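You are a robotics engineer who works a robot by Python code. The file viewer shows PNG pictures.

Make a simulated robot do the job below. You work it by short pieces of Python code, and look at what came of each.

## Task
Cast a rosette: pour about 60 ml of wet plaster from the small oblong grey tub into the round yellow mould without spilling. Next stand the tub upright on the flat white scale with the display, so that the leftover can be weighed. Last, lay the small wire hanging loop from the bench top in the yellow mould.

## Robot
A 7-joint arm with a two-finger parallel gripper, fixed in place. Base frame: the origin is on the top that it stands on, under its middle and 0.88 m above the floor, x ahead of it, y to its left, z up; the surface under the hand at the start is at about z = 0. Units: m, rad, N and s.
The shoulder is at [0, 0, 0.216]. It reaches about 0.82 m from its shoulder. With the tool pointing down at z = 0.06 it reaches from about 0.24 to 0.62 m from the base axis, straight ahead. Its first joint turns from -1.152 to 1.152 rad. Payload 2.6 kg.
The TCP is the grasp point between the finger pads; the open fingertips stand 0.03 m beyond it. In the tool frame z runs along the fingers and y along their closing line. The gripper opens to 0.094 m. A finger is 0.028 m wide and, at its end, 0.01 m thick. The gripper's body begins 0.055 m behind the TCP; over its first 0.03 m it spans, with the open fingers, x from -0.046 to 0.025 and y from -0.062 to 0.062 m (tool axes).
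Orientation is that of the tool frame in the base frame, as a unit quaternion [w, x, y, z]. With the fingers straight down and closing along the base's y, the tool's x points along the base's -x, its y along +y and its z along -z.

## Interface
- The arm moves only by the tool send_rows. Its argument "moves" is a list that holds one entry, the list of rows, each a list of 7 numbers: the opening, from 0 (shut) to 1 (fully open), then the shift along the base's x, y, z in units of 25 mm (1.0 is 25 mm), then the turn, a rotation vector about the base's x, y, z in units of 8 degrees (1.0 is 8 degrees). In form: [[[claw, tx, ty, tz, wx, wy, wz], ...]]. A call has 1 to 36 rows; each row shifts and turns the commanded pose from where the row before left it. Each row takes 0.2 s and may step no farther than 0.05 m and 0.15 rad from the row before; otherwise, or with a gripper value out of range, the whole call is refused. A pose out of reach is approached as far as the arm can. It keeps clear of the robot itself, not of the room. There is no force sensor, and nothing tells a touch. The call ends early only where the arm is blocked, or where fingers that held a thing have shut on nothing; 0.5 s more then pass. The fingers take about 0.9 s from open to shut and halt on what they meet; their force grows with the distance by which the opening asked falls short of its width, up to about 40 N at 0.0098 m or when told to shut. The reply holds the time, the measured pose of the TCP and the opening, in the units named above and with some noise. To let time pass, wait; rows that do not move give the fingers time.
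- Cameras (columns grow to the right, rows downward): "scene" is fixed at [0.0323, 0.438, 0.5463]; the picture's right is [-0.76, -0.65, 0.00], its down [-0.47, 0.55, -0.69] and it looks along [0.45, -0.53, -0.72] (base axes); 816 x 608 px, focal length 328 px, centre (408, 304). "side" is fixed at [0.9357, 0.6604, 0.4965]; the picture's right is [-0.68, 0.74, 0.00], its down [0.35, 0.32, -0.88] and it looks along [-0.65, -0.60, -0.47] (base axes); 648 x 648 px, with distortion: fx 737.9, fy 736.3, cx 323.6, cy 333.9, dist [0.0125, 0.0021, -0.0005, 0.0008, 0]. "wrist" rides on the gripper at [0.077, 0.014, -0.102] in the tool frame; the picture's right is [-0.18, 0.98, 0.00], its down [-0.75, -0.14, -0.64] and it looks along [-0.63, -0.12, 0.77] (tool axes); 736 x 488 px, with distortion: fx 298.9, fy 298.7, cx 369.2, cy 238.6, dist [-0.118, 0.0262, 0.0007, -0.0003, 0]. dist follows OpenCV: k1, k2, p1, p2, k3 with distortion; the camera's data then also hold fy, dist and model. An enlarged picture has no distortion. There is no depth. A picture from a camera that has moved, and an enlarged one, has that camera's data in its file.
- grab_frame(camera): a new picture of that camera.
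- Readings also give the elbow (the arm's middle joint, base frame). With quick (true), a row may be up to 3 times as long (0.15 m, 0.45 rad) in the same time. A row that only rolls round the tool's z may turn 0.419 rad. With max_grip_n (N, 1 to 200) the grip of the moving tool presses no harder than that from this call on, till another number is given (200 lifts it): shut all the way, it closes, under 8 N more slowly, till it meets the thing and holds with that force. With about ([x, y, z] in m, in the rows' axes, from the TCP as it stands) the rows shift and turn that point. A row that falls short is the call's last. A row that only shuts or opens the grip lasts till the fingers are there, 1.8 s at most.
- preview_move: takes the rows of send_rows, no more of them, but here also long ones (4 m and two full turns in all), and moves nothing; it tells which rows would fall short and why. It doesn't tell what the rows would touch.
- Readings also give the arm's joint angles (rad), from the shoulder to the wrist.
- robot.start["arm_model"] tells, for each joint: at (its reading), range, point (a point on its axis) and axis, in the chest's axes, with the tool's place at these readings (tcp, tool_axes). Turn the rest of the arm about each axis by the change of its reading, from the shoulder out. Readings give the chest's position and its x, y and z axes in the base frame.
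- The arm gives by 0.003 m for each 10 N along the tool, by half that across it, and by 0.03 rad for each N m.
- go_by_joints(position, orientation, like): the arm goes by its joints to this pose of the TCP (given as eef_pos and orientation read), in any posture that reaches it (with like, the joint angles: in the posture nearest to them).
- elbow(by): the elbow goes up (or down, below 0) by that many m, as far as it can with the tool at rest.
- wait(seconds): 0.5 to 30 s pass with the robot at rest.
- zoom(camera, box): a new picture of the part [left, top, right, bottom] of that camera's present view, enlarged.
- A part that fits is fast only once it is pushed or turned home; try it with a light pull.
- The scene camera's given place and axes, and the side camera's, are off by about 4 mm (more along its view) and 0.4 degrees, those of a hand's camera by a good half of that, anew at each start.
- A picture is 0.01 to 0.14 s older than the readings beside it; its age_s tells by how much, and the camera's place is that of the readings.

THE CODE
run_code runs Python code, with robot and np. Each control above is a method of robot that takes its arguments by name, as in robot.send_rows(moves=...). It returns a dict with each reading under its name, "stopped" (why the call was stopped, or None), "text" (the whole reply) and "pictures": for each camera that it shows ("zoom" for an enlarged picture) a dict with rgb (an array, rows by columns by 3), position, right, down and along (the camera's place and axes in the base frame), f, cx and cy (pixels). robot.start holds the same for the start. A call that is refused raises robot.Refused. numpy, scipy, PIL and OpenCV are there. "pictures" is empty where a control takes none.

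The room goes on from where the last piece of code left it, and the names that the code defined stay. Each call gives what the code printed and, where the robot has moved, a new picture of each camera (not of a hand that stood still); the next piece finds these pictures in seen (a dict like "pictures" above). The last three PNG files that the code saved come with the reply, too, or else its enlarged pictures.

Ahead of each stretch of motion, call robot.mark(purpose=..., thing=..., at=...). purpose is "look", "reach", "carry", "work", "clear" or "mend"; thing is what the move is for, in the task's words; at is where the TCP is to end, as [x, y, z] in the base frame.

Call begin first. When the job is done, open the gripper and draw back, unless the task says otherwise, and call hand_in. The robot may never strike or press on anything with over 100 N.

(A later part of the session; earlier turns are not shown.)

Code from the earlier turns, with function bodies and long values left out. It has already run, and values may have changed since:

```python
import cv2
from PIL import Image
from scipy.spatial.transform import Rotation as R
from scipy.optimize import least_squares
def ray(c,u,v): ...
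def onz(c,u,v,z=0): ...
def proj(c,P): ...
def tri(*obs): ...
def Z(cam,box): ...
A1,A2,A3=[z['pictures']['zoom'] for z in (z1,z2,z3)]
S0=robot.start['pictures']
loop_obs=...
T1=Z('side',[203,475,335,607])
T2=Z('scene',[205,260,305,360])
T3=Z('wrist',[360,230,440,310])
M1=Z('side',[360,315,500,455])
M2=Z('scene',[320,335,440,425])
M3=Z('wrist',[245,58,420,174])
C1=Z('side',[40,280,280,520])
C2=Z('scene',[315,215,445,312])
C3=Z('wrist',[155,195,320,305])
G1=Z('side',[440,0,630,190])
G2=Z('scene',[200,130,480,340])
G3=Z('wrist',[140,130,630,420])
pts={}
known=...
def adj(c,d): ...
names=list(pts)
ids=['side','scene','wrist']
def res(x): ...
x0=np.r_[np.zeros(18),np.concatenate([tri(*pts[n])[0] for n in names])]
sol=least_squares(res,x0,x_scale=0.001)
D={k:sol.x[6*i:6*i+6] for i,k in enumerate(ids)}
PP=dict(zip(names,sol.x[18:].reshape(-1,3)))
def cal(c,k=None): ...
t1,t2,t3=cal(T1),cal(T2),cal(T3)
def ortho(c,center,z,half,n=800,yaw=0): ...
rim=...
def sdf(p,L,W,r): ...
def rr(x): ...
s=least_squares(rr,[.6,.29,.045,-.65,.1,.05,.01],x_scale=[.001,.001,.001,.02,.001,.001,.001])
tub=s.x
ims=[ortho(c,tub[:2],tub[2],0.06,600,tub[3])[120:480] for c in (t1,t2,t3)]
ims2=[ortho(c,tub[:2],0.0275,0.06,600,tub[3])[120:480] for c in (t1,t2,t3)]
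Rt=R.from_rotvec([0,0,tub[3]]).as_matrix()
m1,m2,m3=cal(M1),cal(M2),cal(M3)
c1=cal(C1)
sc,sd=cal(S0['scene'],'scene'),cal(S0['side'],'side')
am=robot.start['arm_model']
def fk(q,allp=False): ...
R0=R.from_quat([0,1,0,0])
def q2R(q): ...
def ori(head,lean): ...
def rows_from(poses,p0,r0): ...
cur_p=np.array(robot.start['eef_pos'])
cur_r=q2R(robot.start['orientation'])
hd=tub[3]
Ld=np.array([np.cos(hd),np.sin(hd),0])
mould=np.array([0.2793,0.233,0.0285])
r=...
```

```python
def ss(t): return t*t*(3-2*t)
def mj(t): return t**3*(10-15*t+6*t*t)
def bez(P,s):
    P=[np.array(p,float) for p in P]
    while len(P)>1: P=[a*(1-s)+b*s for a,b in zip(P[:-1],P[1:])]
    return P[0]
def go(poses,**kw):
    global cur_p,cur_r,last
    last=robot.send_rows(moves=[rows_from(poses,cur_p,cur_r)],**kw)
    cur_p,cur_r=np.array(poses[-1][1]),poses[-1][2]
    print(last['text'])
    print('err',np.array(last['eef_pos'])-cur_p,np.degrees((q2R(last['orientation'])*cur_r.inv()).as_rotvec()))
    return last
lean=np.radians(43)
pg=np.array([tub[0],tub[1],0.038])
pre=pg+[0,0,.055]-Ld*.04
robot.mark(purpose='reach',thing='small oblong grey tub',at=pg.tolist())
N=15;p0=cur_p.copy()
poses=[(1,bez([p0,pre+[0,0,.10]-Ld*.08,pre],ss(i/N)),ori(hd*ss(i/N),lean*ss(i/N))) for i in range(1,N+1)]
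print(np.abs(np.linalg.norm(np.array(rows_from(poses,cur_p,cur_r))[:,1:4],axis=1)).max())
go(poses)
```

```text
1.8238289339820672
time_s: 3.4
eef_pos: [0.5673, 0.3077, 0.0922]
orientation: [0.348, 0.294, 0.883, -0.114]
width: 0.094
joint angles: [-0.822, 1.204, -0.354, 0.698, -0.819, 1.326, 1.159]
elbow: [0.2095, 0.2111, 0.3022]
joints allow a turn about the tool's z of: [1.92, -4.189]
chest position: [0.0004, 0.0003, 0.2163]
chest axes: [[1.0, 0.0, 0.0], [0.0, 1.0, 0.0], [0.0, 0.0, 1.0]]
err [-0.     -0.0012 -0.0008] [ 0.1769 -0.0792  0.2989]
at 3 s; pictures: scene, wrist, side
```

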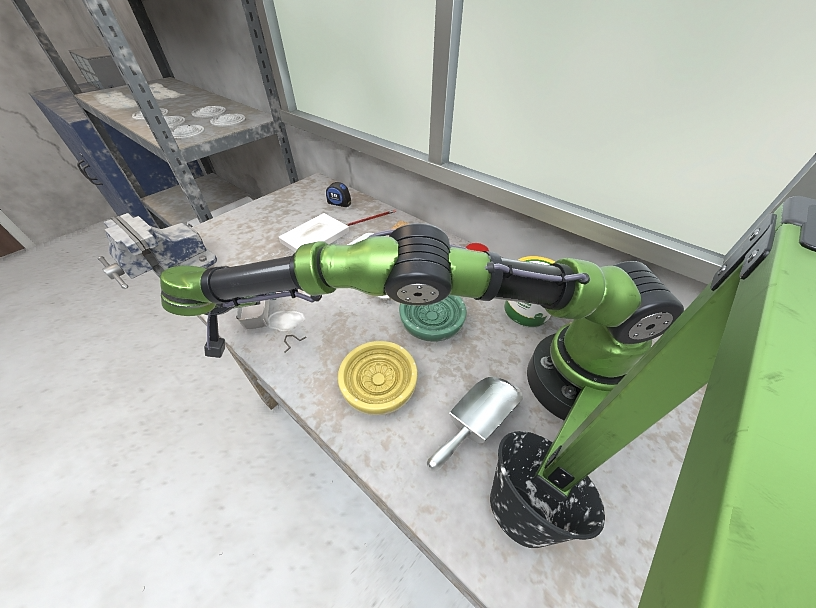

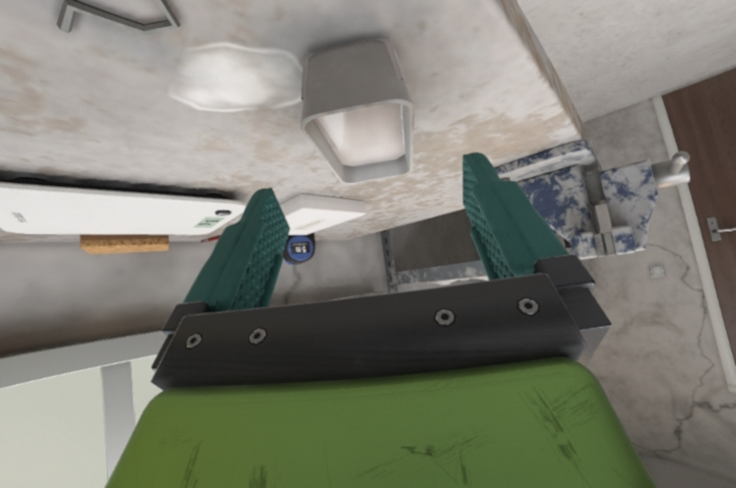

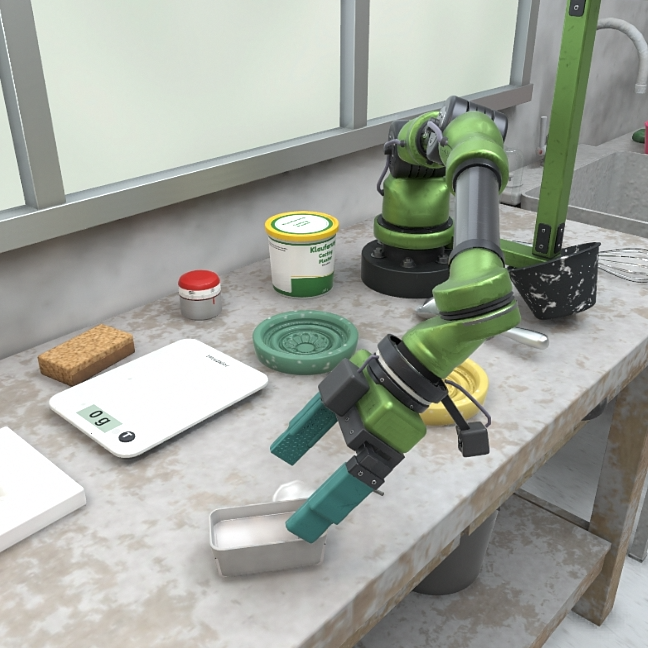

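```python
W0=S0['wrist']; B0=np.c_[W0['right'],W0['down'],W0['along']]
dw=np.r_[B0.T@D['wrist'][:3],B0.T@D['wrist'][3:]]
def calw(c):
    B=np.c_[c['right'],c['down'],c['along']]
    return adj(c,np.r_[B@dw[:3],B@dw[3:]])
def ZC(cam,box):
    c=Z(cam,box); c['id']=cam
    o=calw(c) if cam=='wrist' else cal(c,cam); o['raw']=c
    return o
def rrect(L,W,r,z,n=6):
    P=[]
    for k,(sx,sy) in enumerate(((1,1),(-1,1),(-1,-1),(1,-1))):
        for a in np.linspace(0,np.pi/2,n)+k*np.pi/2: P.append([sx*(L/2-r)+r*np.cos(a),sy*(W/2-r)+r*np.sin(a),z])
    return np.array(P)
def draw(c,curves,name=None):
    im=np.ascontiguousarray(c['rgb']).copy()
    for P,col in curves:
        cv2.polylines(im,[np.round(proj(c,P)*16).astype(np.int32)],True,col,1,cv2.LINE_AA,4)
    if name: Image.fromarray(im).save(name)
    return im
def tips(rd):
    p=np.array(rd['eef_pos']);r=q2R(rd['orientation']);w=rd['width']/2
    return [(p+r.apply([[-.0125,s*w,.03],[.0125,s*w,.03],[.0125,s*w,0],[-.0125,s*w,0]]),(255,255,0)) for s in(1,-1)]
w1=ZC('wrist',[240,25,480,195]); s1=ZC('side',[190,400,400,600]); w1b=ZC('wrist',[30,0,260,150]); rd1=last
tw=lambda P:P@Rt.T+[tub[0],tub[1],0]
cv=[(tw(rrect(tub[4],tub[5],tub[6],tub[2])),(255,0,0)),(tw(rrect(.096,.047,0,.0273)),(0,0,255)),(tw(rrect(.0915,.041,0,.001)),(0,160,0))]
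draw(w1,cv,'a.png');draw(s1,cv+tips(last),'b.png');draw(w1b,[(np.array([PP['loop%d'%i] for i in range(7)]),(255,0,0))],'c.png');
```

```text
at 3 s; pictures: a.png, b.png, c.png
```

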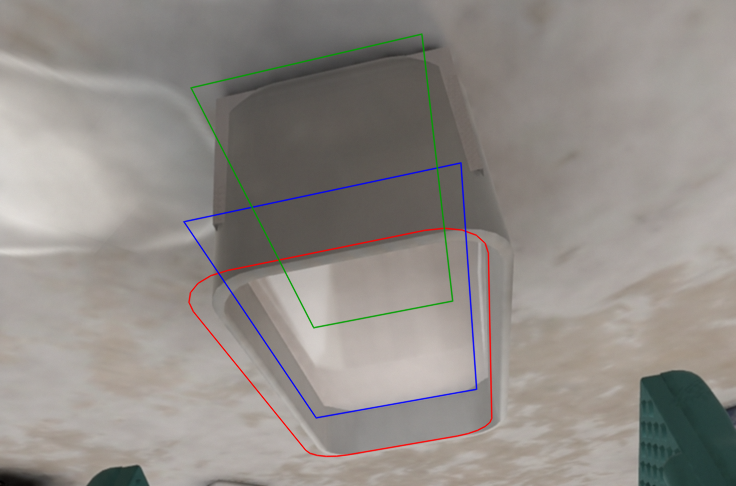

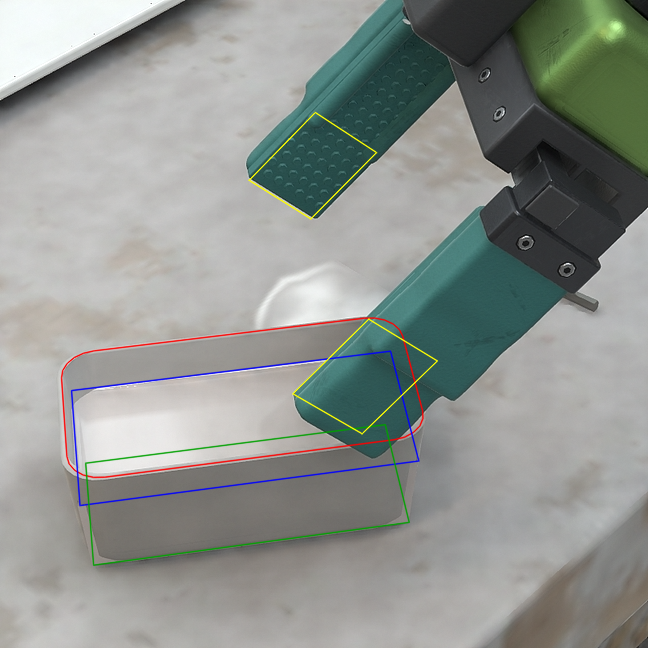

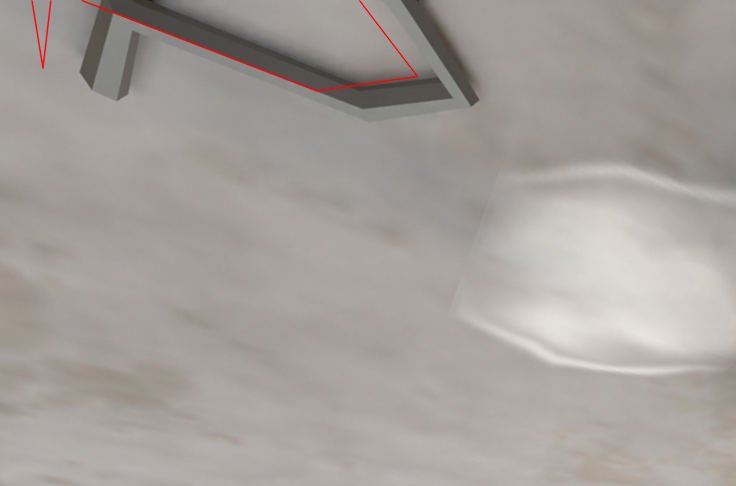

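```python
w1r,s1r,w1br=w1['raw'],s1['raw'],w1b['raw']
pts['lq0t'].append((w1r,483,170));pts['lq0b'].append((w1r,441,47));pts['lq1t'].append((w1r,213,226));pts['lq1b'].append((w1r,217,97))
pts['loop2'].append((w1br,364,107));pts['loop3'].append((w1br,463,97));pts['loop0'].append((w1br,104,84))
p1=np.array(rd1['eef_pos']);r1=q2R(rd1['orientation'])
pts['f4']=[(s1r,249,180)];pts['f5']=[(s1r,314,218)]
known['f4']=p1+r1.apply([-.013,-.0475,.03]);known['f5']=p1+r1.apply([.013,-.0475,.03])
for n,(a,b) in {'f0':(1,-1),'f1':(-1,-1),'f2':(1,1),'f3':(-1,1)}.items(): known[n]=[0.2341+a*.013,0.2953+b*.0475,0.3066]
print(w1r['position'],p1+r1.apply([.077,.014,-.102]),seen['wrist']['position'],w1br['position'], fk(rd1['joint angles'])[0])
def corr(c,Dd):
    d=Dd[c['id']]
    if c['id']=='wrist':
        B=np.c_[c['right'],c['down'],c['along']];d=np.r_[B@d[:3],B@d[3:]]
    return adj(c,d)
def bundle():
    global names,PP,D,dw
    names=list(pts)
    def res(x):
        Dd={k:x[6*i:6*i+6] for i,k in enumerate(ids)}; P=x[18:].reshape(-1,3); r=[]
        for k in ids:
            s=0.6 if k=='wrist' else 1
            r+=list(Dd[k][:3]/(0.003*s))+list(Dd[k][3:]/(0.005*s))
        for n,p in zip(names,P):
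            for c,u,v in pts[n]:
                sg=max(3 if n[0]=='f' else 1.5, c['f']*0.0005/np.linalg.norm(p-c['position']))
                r+=list((proj(corr(c,Dd),p)[0]-[u,v])/sg)
            if n in known: r+=list((p-known[n])/0.001)
            if n.startswith('loop'): r.append((p[2]-0.002)/0.003)
        zs=np.array([p[2] for n,p in zip(names,P) if n in('m0','m1','m2','m3','m4','m5','m6')]); r+=list((zs-zs.mean())/0.0007)
        return np.array(r)
    x0=np.r_[np.zeros(18),np.concatenate([known[n] if n in known else tri(*pts[n])[0] for n in names])]
    sol=least_squares(res,x0,x_scale=0.001)
    D={k:sol.x[6*i:6*i+6] for i,k in enumerate(ids)};dw=D['wrist'];print(D,sol.cost)
    PP=dict(zip(names,sol.x[18:].reshape(-1,3)))
    for n in names: print(n,PP[n],[np.round(proj(corr(c,D),PP[n])[0]-[u,v],1).tolist() for c,u,v in pts[n]], PP[n]-known[n] if n in known else '')
bundle()
t1,t2,t3=[corr(c,D) for c in (T1,T2,T3)]
s=least_squares(rr,tub,x_scale=[.001,.001,.001,.02,.001,.001,.001]);print(s.x,np.round(s.fun,1))
```

```text
[0.4781 0.3945 0.1141] [0.4748 0.3942 0.1144] [0.4781 0.3945 0.1141] [0.4781 0.3945 0.1141] [0.5682 0.3075 0.0926]
{'side': array([ 0.0028,  0.0032,  0.0009, -0.0021, -0.0012,  0.0021]), 'scene': array([-0.0011,  0.0008,  0.001 ,  0.005 ,  0.0049,  0.0075]), 'wrist': array([ 0.0007, -0.0026, -0.0033, -0.0048,  0.0008,  0.0009])} 26.203111030509508
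loop0 [0.466  0.2578 0.0015] [[0.2, 1.0], [-0.4, -0.4], [-0.7, 1.1], [-0.8, -0.1]] 
loop1 [0.4677 0.2719 0.0019] [[0.1, -0.0], [-0.5, 0.1], [-0.7, -0.1]] 
loop2 [0.4904 0.2734 0.0018] [[0.2, 0.4], [-0.2, -1.4], [-0.1, 0.1], [-0.5, -0.7]] 
loop3 [0.4999 0.2831 0.0018] [[-0.9, -0.4], [-0.3, -0.8], [0.0, 1.8], [-0.9, -2.2]] 
loop4 [0.4903 0.2939 0.0024] [[-0.6, -0.3], [-0.1, -0.0], [0.5, -0.6]] 
loop5 [0.4687 0.296  0.0017] [[0.5, 0.3], [-0.5, -0.9], [-0.5, -0.8]] 
loop6 [0.4668 0.3103 0.0021] [[-0.3, -0.1], [0.3, 0.4], [0.4, 0.4]] 
m0 [0.2832 0.1631 0.0276] [[-1.0, -0.3], [0.2, -0.4], [1.1, -1.0]] 
m1 [0.2422 0.1749 0.0277] [[-1.1, -0.6], [-0.2, 0.7], [0.4, -0.3]] 
m2 [0.2297 0.1929 0.0275] [[0.1, -0.1], [0.3, 0.3], [0.0, 0.3]] 
m3 [0.2163 0.2406 0.0274] [[-0.3, -0.4], [0.1, -0.2], [0.5, -0.2]] 
m4 [0.2191 0.2569 0.0274] [[0.8, 0.4], [0.6, -1.4], [0.4, -0.2]] 
m5 [0.2709 0.2951 0.0277] [[0.4, 0.3], [0.0, 0.5], [-0.5, 0.4]] 
m6 [0.3001 0.2953 0.0275] [[0.8, 0.3], [0.6, -0.1], [0.0, 0.6]] 
m7 [0.2805 0.2319 0.0036] [[0.5, 0.2], [1.3, 0.1], [0.5, 1.0]] 
T [0.5981 0.0554 0.0196] [[0.5, 0.5], [0.2, -0.0], [-0.3, 0.7]] 
d0 [ 0.6101 -0.0296  0.0179] [[-0.1, -0.1], [-0.0, 0.2]] 
d1 [ 0.5866 -0.029   0.0185] [[-0.1, -0.2], [-0.1, 0.2]] 
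d2 [0.5864 0.0304 0.0183] [[0.1, 0.1], [0.0, -0.1]] 
d3 [0.6101 0.0305 0.0187] [[-0.1, -0.2], [0.3, 1.1], [-0.0, 1.2]] 
sp [ 0.4644 -0.1272  0.0012] [[-0.2, -0.2], [0.0, 0.2], [0.1, 0.1]] 
lq0t [0.579  0.3329 0.0275] [[0.5, 1.6], [-0.3, 1.1], [0.0, -0.1], [-1.3, 2.5]] 
lq0b [0.5787 0.3287 0.001 ] [[-1.0, -0.1], [0.3, 0.4], [0.9, 0.7], [-0.9, -0.3]] 
lq1t [0.5507 0.2955 0.0273] [[-0.3, -0.7], [-0.1, -1.5], [0.7, 0.7]] 
lq1b [0.5541 0.2964 0.0014] [[-0.5, 0.8], [-0.5, -1.7], [1.0, 2.0]] 
f0 [0.2478 0.2467 0.3075] [[0.4, -0.8], [0.5, 1.9], [2.4, -0.6]] [ 0.0007 -0.0011  0.0009]
f1 [0.2212 0.2465 0.3073] [[0.1, -0.3], [-0.9, 1.1], [1.9, -1.5]] [ 0.0001 -0.0013  0.0007]
f2 [0.2478 0.3427 0.3072] [[-0.9, -0.1], [0.8, -3.8]] [ 0.0007 -0.0001  0.0006]
f3 [0.2213 0.3428 0.3068] [[0.7, 1.0], [0.1, 0.4]] [ 0.0002 -0.      0.0002]
s0 [0.2104 0.3336 0.4021] [[-0.3, -0.8], [0.0, -1.2]] 
s1 [0.2106 0.3156 0.4021] [[-0.1, -0.4], [0.0, -0.7]] 
f4 [0.564  0.2515 0.0783] [[2.5, -2.3]] [ 0.0011 -0.0003 -0.0007]
f5 [0.5485 0.2629 0.0608] [[2.0, -1.6]] [ 0.0008 -0.0003 -0.0004]
[ 0.6026  0.2848  0.0394 -0.6457  0.1016  0.0526  0.01  ] [ 0.2  0.3 -0.1 -0.4 -0.1 -0.2 -0.3  0.1 -0.5 -0.3 -0.   0.1  0.  -0.1
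  0.1 -0.3 -0.3 -0.2 -0.3 -0.8  1.5  1.1  0.5  0.4  0.2  0.4  0.3  0.5
 -0.6 -1.  -0.4 -0.2 -0.8  0.3  0.1  0.6  0.4 -0.5  0.2]
at 3 s; pictures: none, as the robot has not moved
```

```python
tub=s.x.copy();Rt=R.from_rotvec([0,0,tub[3]]).as_matrix()
pg=np.array([0.6012,0.2852,0.038])
robot.mark(purpose='reach',thing='small oblong grey tub',at=pg.tolist())
N=7;p0=cur_p.copy()
poses=[(1-0.12*ss(i/N),p0+(pg-p0)*ss(i/N),ori(hd,lean)) for i in range(1,N+1)]
go(poses)
s2=ZC('side',[170,420,380,620]);w2=ZC('wrist',[220,60,520,300]);rd2=last
tw=lambda P:P@Rt.T+[tub[0],tub[1],0]
cv=[(tw(rrect(tub[4],tub[5],tub[6],tub[2])),(255,0,0)),(tw(rrect(.096,.047,0,.0273)),(0,0,255)),(tw(rrect(.0915,.041,0,.001)),(0,160,0))]
draw(w2,cv+tips(last),'a.png');draw(s2,cv+tips(last),'b.png');
print(w2['raw']['position'],np.array(last['eef_pos'])+q2R(last['orientation']).apply([.077,.014,-.102]))
```

```text
time_s: 5.6
eef_pos: [0.6009, 0.2844, 0.0374]
orientation: [0.347, 0.296, 0.883, -0.115]
width: 0.0819
joint angles: [-0.726, 1.386, -0.346, 0.506, -0.799, 1.304, 1.141]
elbow: [0.2359, 0.1996, 0.2477]
joints allow a turn about the tool's z of: [1.92, -4.189]
chest position: [0.0004, 0.0003, 0.2163]
chest axes: [[1.0, 0.0, 0.0], [0.0, 1.0, 0.0], [0.0, 0.0, 1.0]]
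err [-0.0003 -0.0008 -0.0006] [0.1893 0.0291 0.0436]
[0.5091 0.3725 0.0594] [0.5088 0.3713 0.0598]
at 6 s; pictures: scene, wrist, side, a.png, b.png
```

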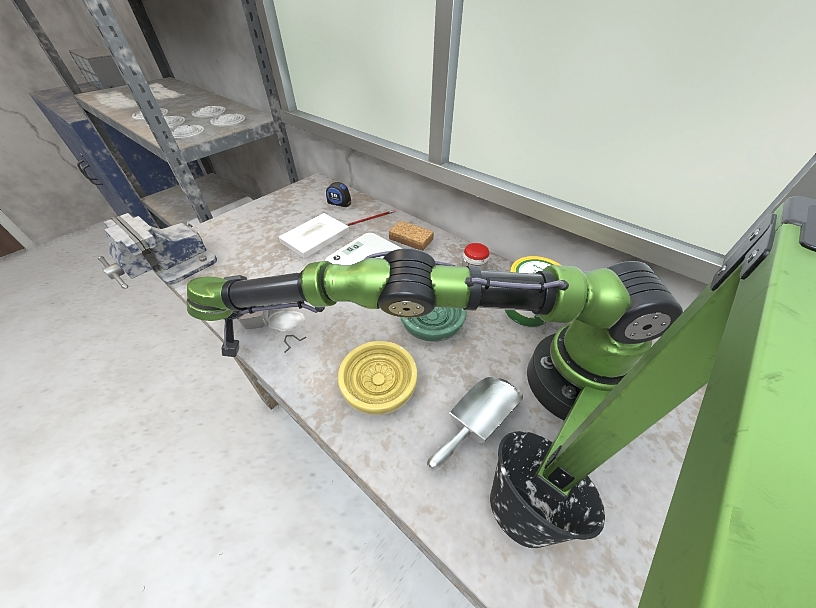

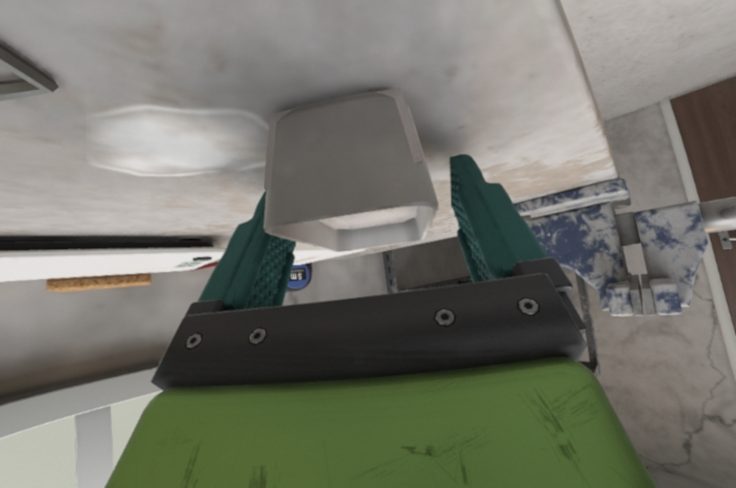

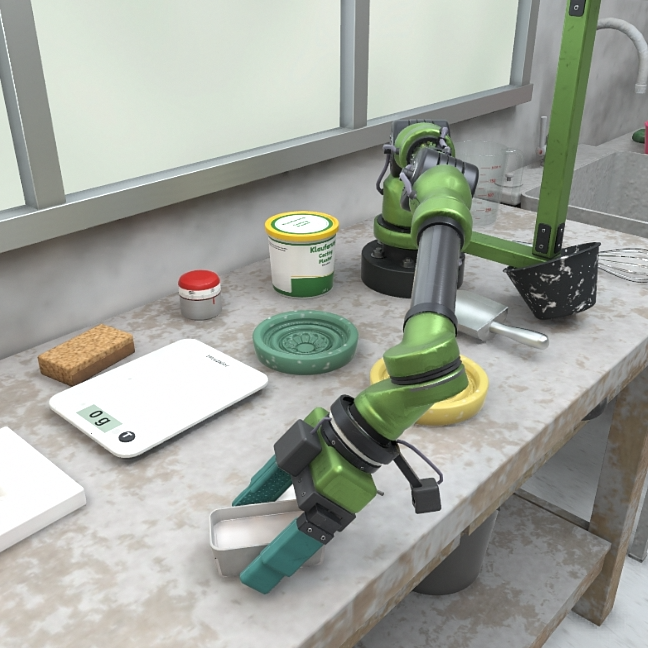

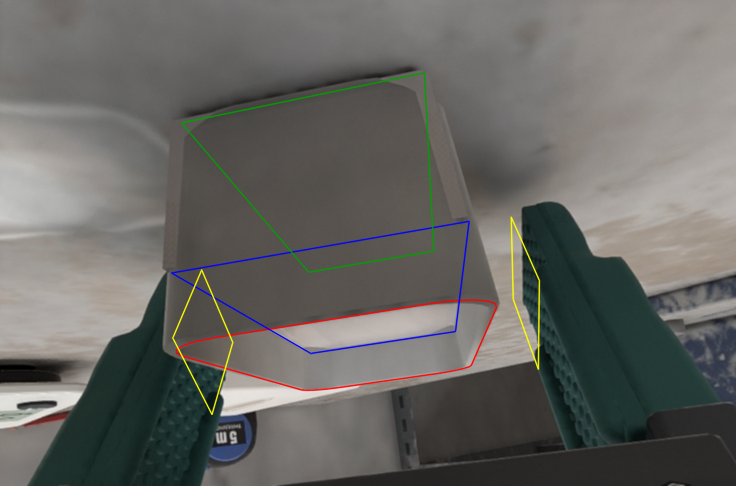

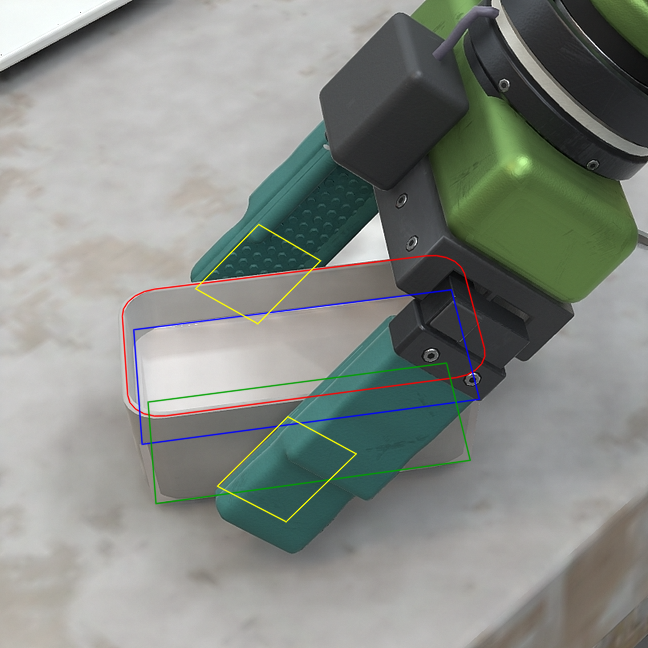

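```python
go([(0,cur_p,cur_r)],max_grip_n=22)
s3=ZC('side',[170,420,380,620]);w3=ZC('wrist',[220,60,520,300]);rd3=last
draw(w3,cv+tips(last),'a.png');draw(s3,cv+tips(last),'b.png');
```

```text
time_s: 6.9
eef_pos: [0.601, 0.2841, 0.0374]
orientation: [0.348, 0.296, 0.882, -0.115]
width: 0.058
joint angles: [-0.726, 1.384, -0.346, 0.508, -0.798, 1.302, 1.143]
elbow: [0.2359, 0.1996, 0.2477]
joints allow a turn about the tool's z of: [1.92, -4.189]
chest position: [0.0004, 0.0003, 0.2163]
chest axes: [[1.0, 0.0, 0.0], [0.0, 1.0, 0.0], [0.0, 0.0, 1.0]]
err [-0.0002 -0.0011 -0.0006] [ 0.1422 -0.1118  0.0231]
at 7 s; pictures: scene, wrist, side, a.png, b.png
```

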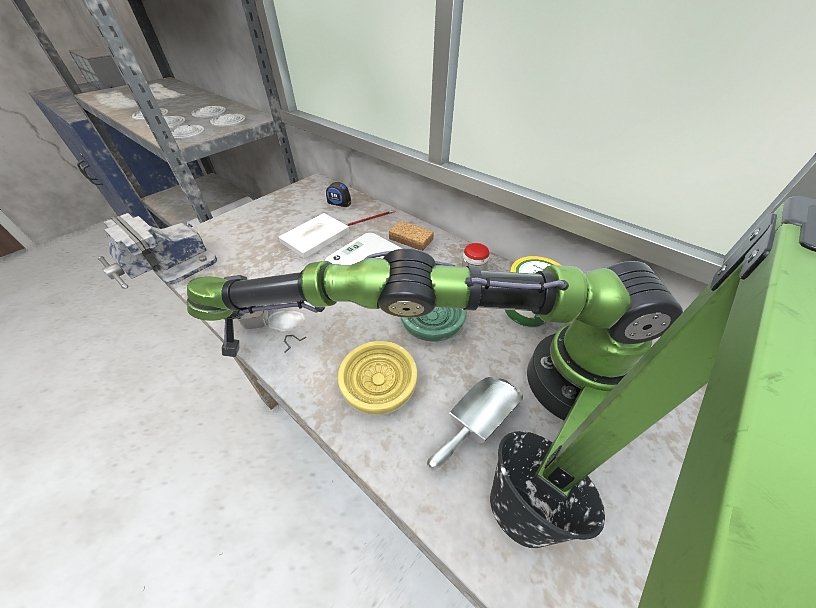

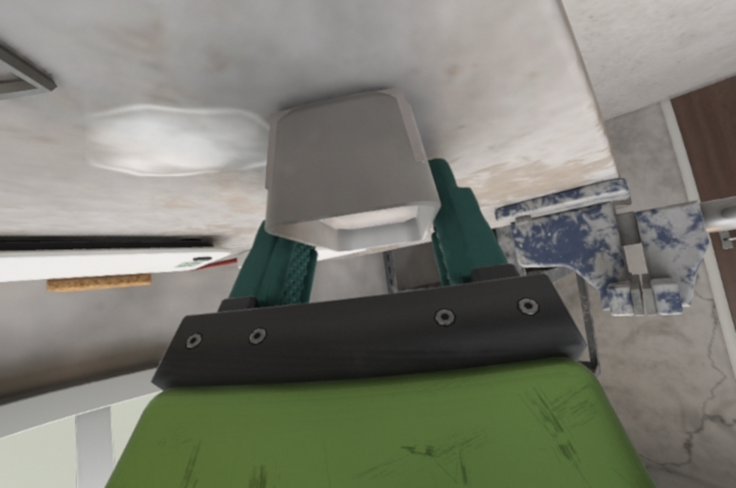

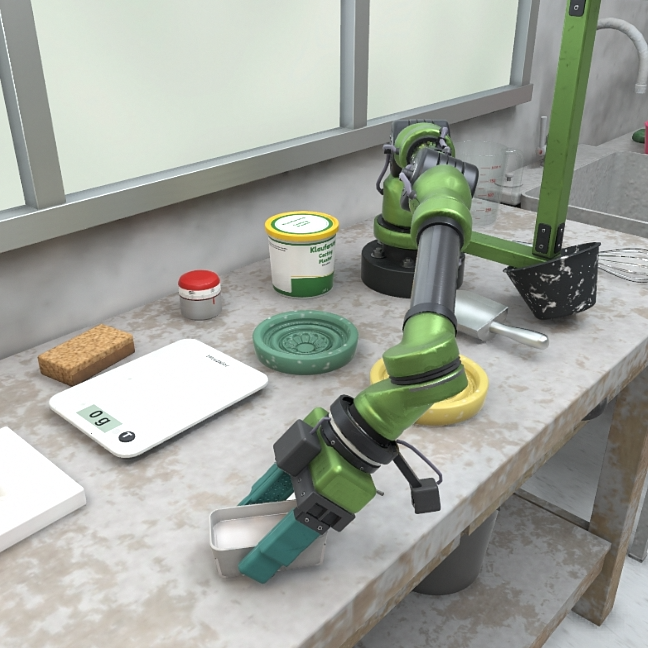

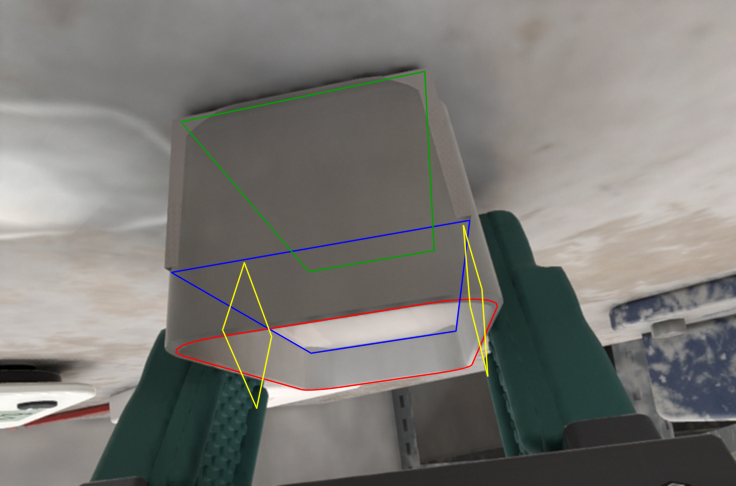

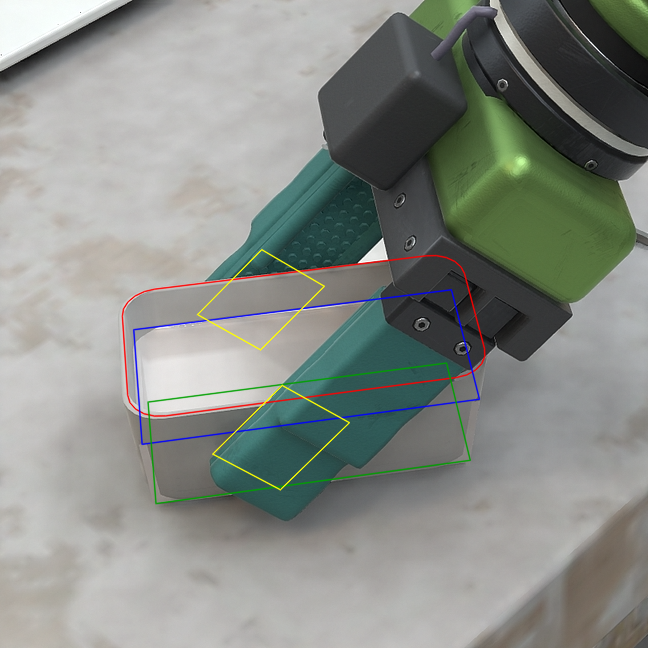

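```python
mould=np.array([0.280,0.2325,0.028])
h2=np.radians(-80);L2=np.array([np.cos(h2),np.sin(h2),0])
def pourpose(th):
    th=np.radians(th)
    lip=np.r_[mould[:2],0.038+0.0395*np.cos(th)-0.004*np.sin(th)]
    Rb=R.from_rotvec([0,0,h2])*R.from_rotvec([0,th,0])
    return lip-Rb.apply([0.0515,0,0.0015]),ori(h2,lean-th)
robot.mark(purpose='carry',thing='small oblong grey tub',at=pourpose(0)[0].tolist())
go([(0,pg+[0,0,z],cur_r) for z in(.002,.006,.009)])
s4=ZC('side',[170,420,380,620]);w4=ZC('wrist',[220,60,520,300])
Image.fromarray(np.vstack([w3['rgb'],w4['rgb']])).save('a.png');Image.fromarray(np.hstack([s3['rgb'],s4['rgb']])).save('b.png')
```

```text
time_s: 7.9
eef_pos: [0.6018, 0.2851, 0.0478]
orientation: [0.348, 0.296, 0.882, -0.115]
width: 0.058
joint angles: [-0.724, 1.37, -0.347, 0.504, -0.799, 1.318, 1.124]
elbow: [0.2382, 0.1991, 0.2504]
joints allow a turn about the tool's z of: [1.92, -4.189]
chest position: [0.0004, 0.0003, 0.2163]
chest axes: [[1.0, 0.0, 0.0], [0.0, 1.0, 0.0], [0.0, 0.0, 1.0]]
err [ 0.0006 -0.0001  0.0008] [ 0.1422 -0.1118  0.0231]
at 8 s; pictures: scene, wrist, side, a.png, b.png
```

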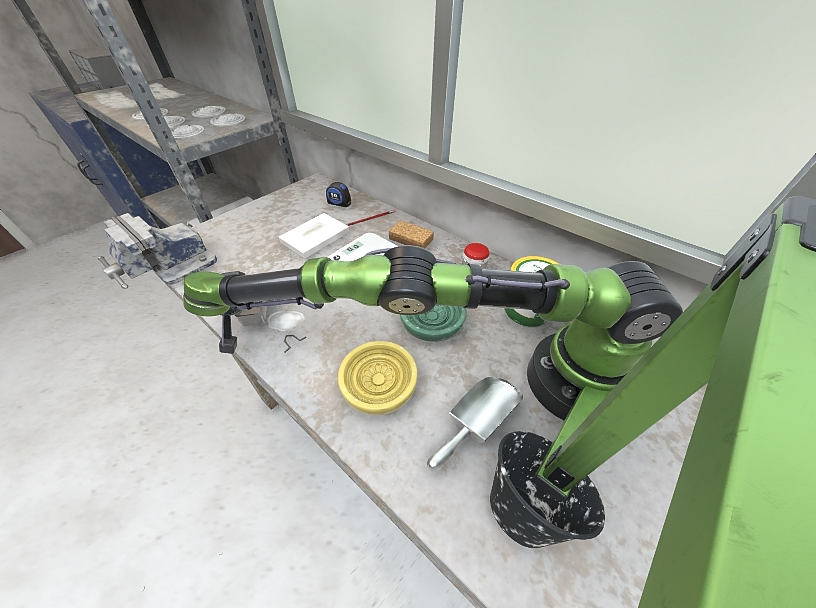

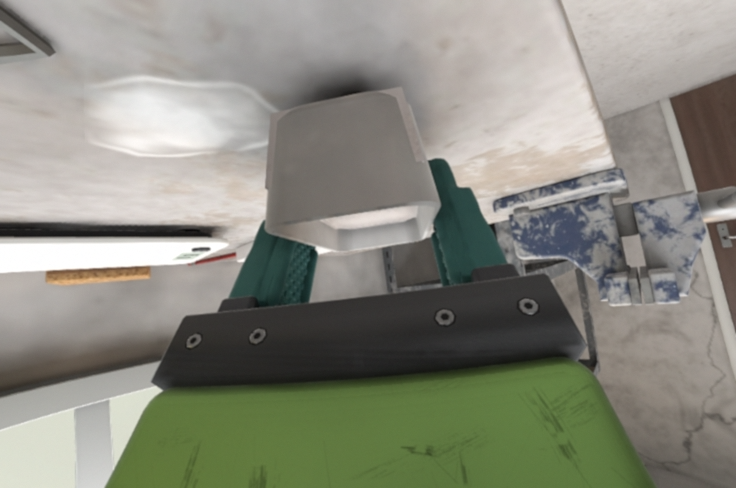

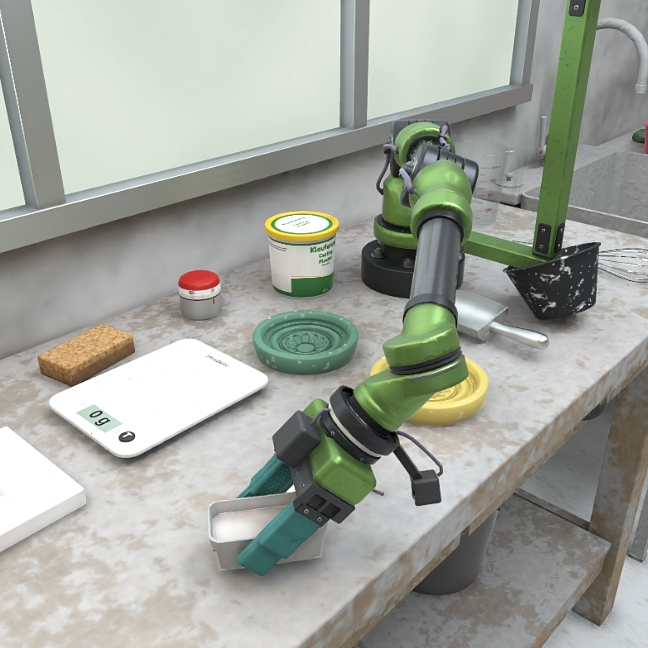

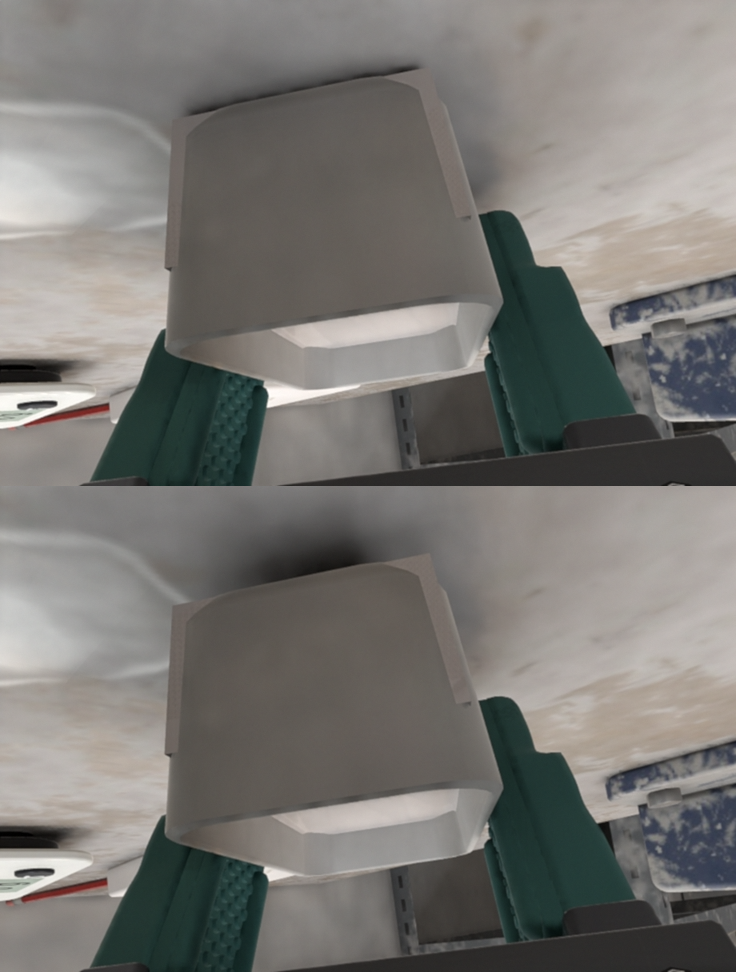

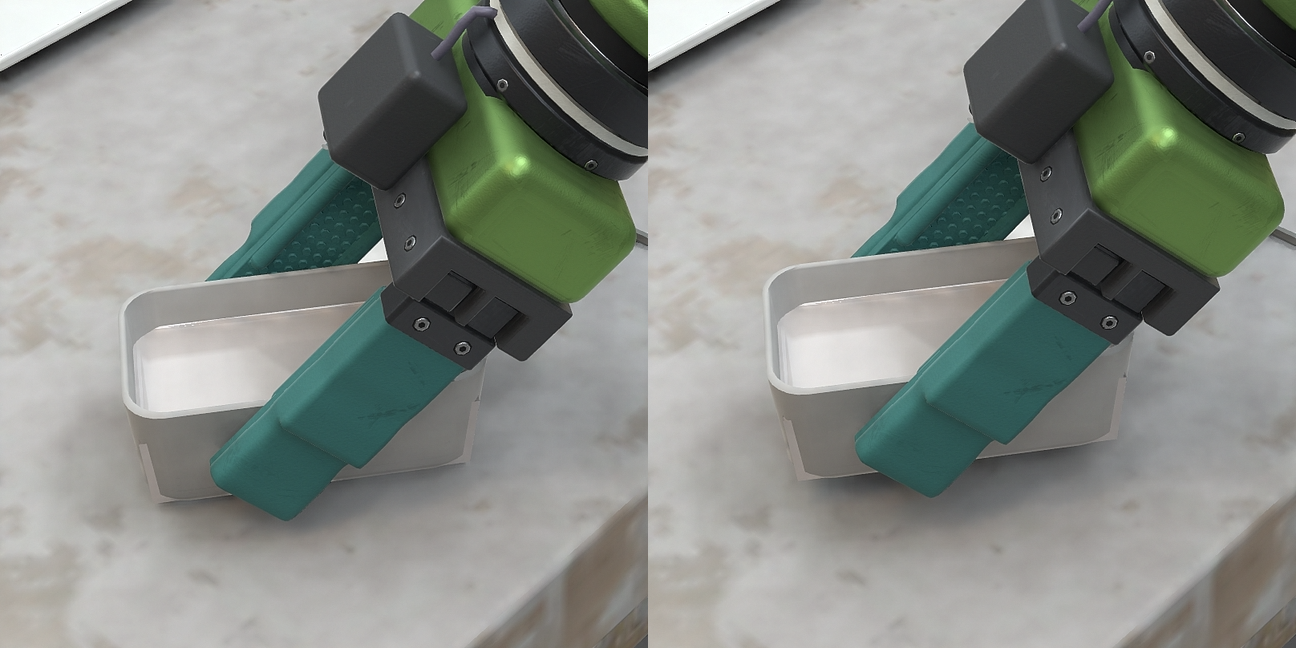

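```python
pe,re=pourpose(0);p0=cur_p.copy();N=20
poses=[(0,bez([p0,p0+[-.03,0,.055],pe+[.09,0,.012],pe],ss(i/N)),ori(hd+(h2-hd)*ss(i/N),lean)) for i in range(1,N+1)]
print(np.array([p[1] for p in poses])[::2])
go(poses)
s5=ZC('side',[340,250,560,470]);w5=ZC('wrist',[220,60,520,300]);c5=ZC('scene',[290,300,460,450]);rd5=last
```

```text
[[0.6005 0.2852 0.0482]
 [0.5938 0.2852 0.0563]
 [0.5751 0.2851 0.068 ]
 [0.5397 0.2848 0.0786]
 [0.4883 0.2844 0.0852]
 [0.428  0.284  0.0869]
 [0.369  0.2836 0.085 ]
 [0.3209 0.2833 0.0815]
 [0.2887 0.2832 0.0782]
 [0.273  0.2832 0.0763]]
time_s: 12.2
eef_pos: [0.272, 0.2829, 0.077]
orientation: [0.281, 0.598, 0.712, -0.236]
width: 0.058
joint angles: [-0.925, 0.798, 0.161, 1.531, -1.114, 1.796, 2.152]
elbow: [0.141, 0.194, 0.4115]
joints allow a turn about the tool's z of: [0.873, -5.236]
chest position: [0.0004, 0.0003, 0.2163]
chest axes: [[1.0, 0.0, 0.0], [0.0, 1.0, 0.0], [0.0, 0.0, 1.0]]
err [ 0.0009 -0.0003  0.001 ] [-0.0728 -0.0135 -0.0527]
at 12 s; pictures: scene, wrist, side, 039_zoom.png, 040_zoom.png, 041_zoom.png
```

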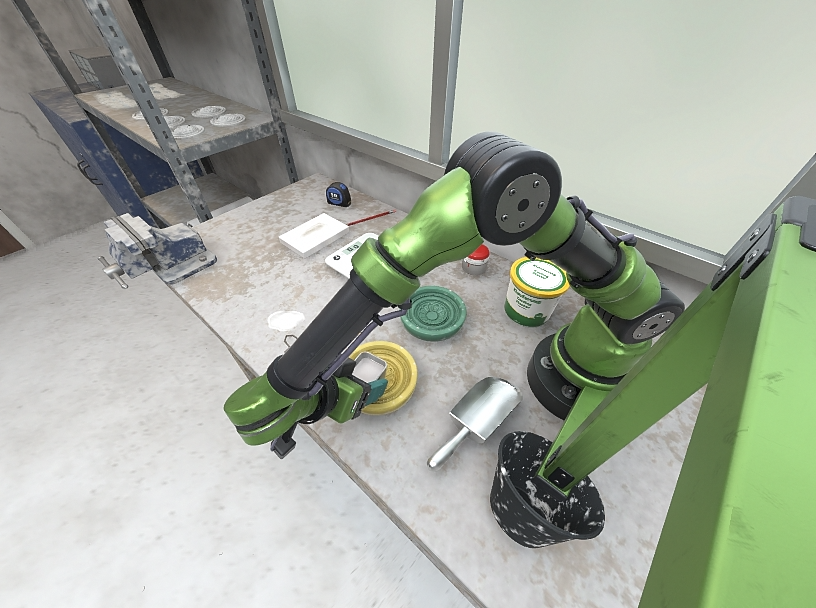

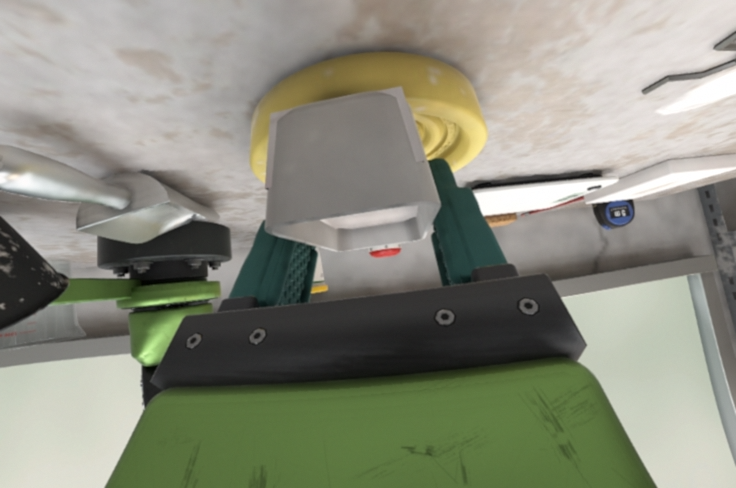

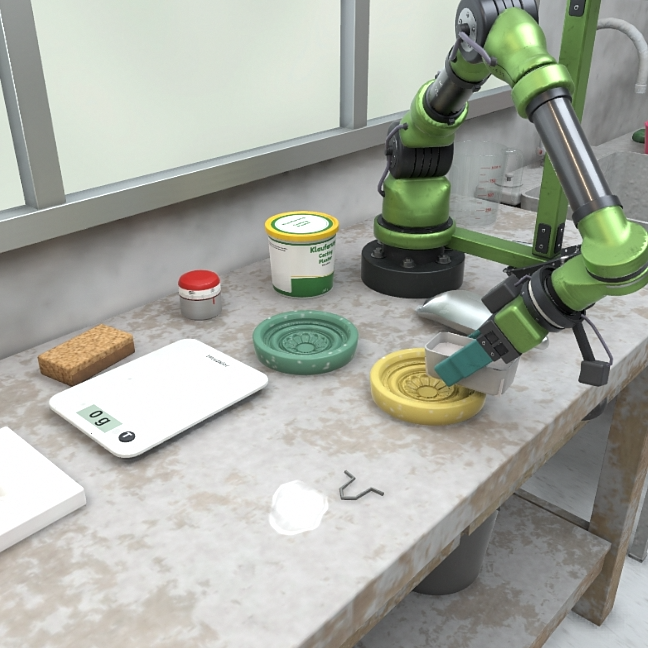

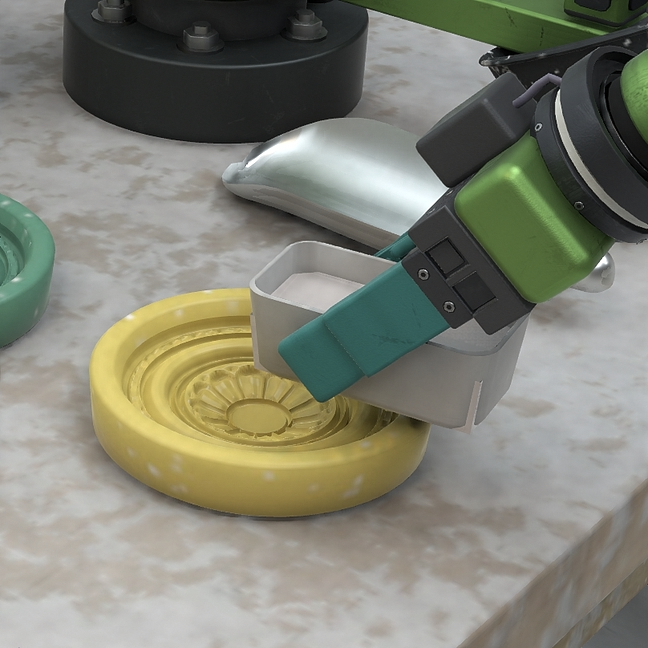

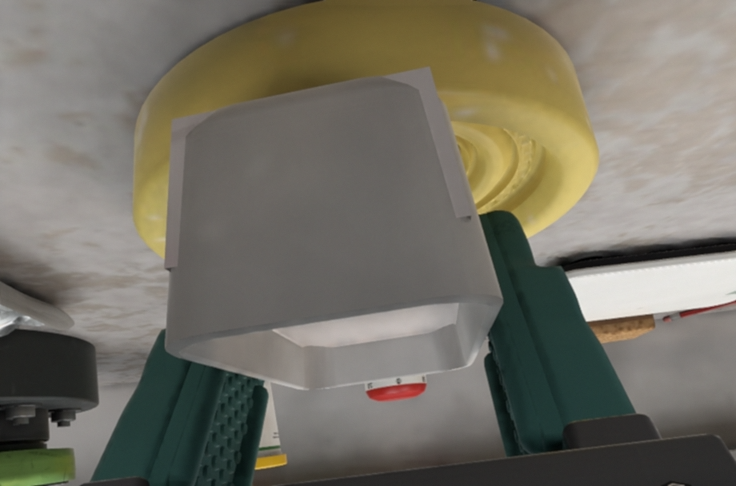

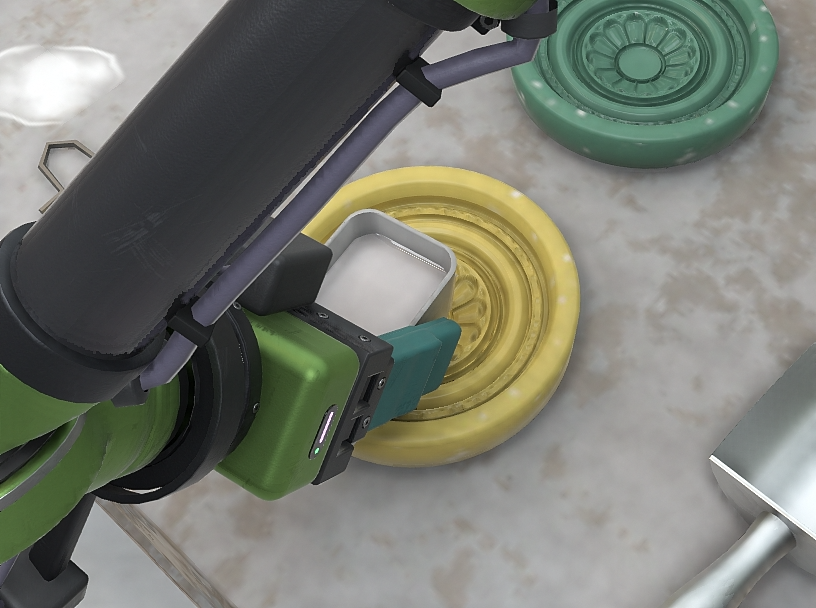

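```python
zb,zt=0.0012,0.0394
def dims(z): 
    t=(z-zb)/(0.0274-zb); return 0.0921+t*(0.0966-0.0921),0.0412+t*(0.0468-0.0412)
def vol(th,zfront):
    # liquid under a level plane that meets the front wall at height zfront
    zz=np.linspace(zb,zt,2001);zz=(zz[1:]+zz[:-1])/2;L,W=dims(zz)
    if th==0: ln=L*(zz<zfront)
    else:
        x0=dims(zfront)[0]/2-(zfront-zz)/np.tan(np.radians(th));ln=np.clip(L/2-x0,0,L)
    return (ln*W).sum()*(zt-zb)/2000*1e6
V0=vol(0,0.0268);print(V0,vol(0,.0274),vol(0,.026))
for th in (14,18,22,24,26,28,30,32,33,34,36,38,40): print(th,[round(V0-vol(th,zt+h),1) for h in (0,.001,.002,.003)])
robot.mark(purpose='work',thing='pour wet plaster from the grey tub into the yellow mould',at=pourpose(33)[0].tolist())
ths=[1,3,6,9,11.5,13.5,15,16,17,18,19,20,21,22,23,24,25,26]
go([(0,*pourpose(t)) for t in ths])
s6=ZC('side',[360,290,520,450]);w6=ZC('wrist',[250,150,470,295]);c6=ZC('scene',[315,330,440,425]);rd6=last
```

```text
106.0873111415797 108.84520893458333 102.48380464454631
14 [np.float64(-2.5), np.float64(-6.8), np.float64(-11.0), np.float64(-15.0)]
18 [np.float64(13.5), np.float64(9.2), np.float64(5.1), np.float64(1.1)]
22 [np.float64(29.5), np.float64(25.4), np.float64(21.4), np.float64(17.4)]
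24 [np.float64(36.9), np.float64(33.1), np.float64(29.4), np.float64(25.7)]
26 [np.float64(43.1), np.float64(39.7), np.float64(36.3), np.float64(32.9)]
28 [np.float64(48.6), np.float64(45.5), np.float64(42.4), np.float64(39.3)]
30 [np.float64(53.3), np.float64(50.5), np.float64(47.6), np.float64(44.8)]
32 [np.float64(57.6), np.float64(54.9), np.float64(52.3), np.float64(49.7)]
33 [np.float64(59.5), np.float64(57.0), np.float64(54.5), np.float64(51.9)]
34 [np.float64(61.3), np.float64(58.9), np.float64(56.5), np.float64(54.1)]
36 [np.float64(64.7), np.float64(62.5), np.float64(60.3), np.float64(58.0)]
38 [np.float64(67.8), np.float64(65.8), np.float64(63.7), np.float64(61.6)]
40 [np.float64(70.6), np.float64(68.7), np.float64(66.8), np.float64(64.9)]
time_s: 16.0
eef_pos: [0.2706, 0.279, 0.0927]
orientation: [0.113, 0.636, 0.757, -0.096]
width: 0.058
joint angles: [-0.665, 0.539, 0.314, 1.787, -0.778, 1.292, 2.232]
elbow: [0.1339, 0.1209, 0.4658]
joints allow a turn about the tool's z of: [0.873, -5.411]
chest position: [0.0004, 0.0003, 0.2163]
chest axes: [[1.0, 0.0, 0.0], [0.0, 1.0, 0.0], [0.0, 0.0, 1.0]]
err [-0.0012  0.0003 -0.0003] [-0.0726  0.0808 -0.0849]
at 16 s; pictures: scene, wrist, side, 044_zoom.png, 045_zoom.png, 046_zoom.png
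```

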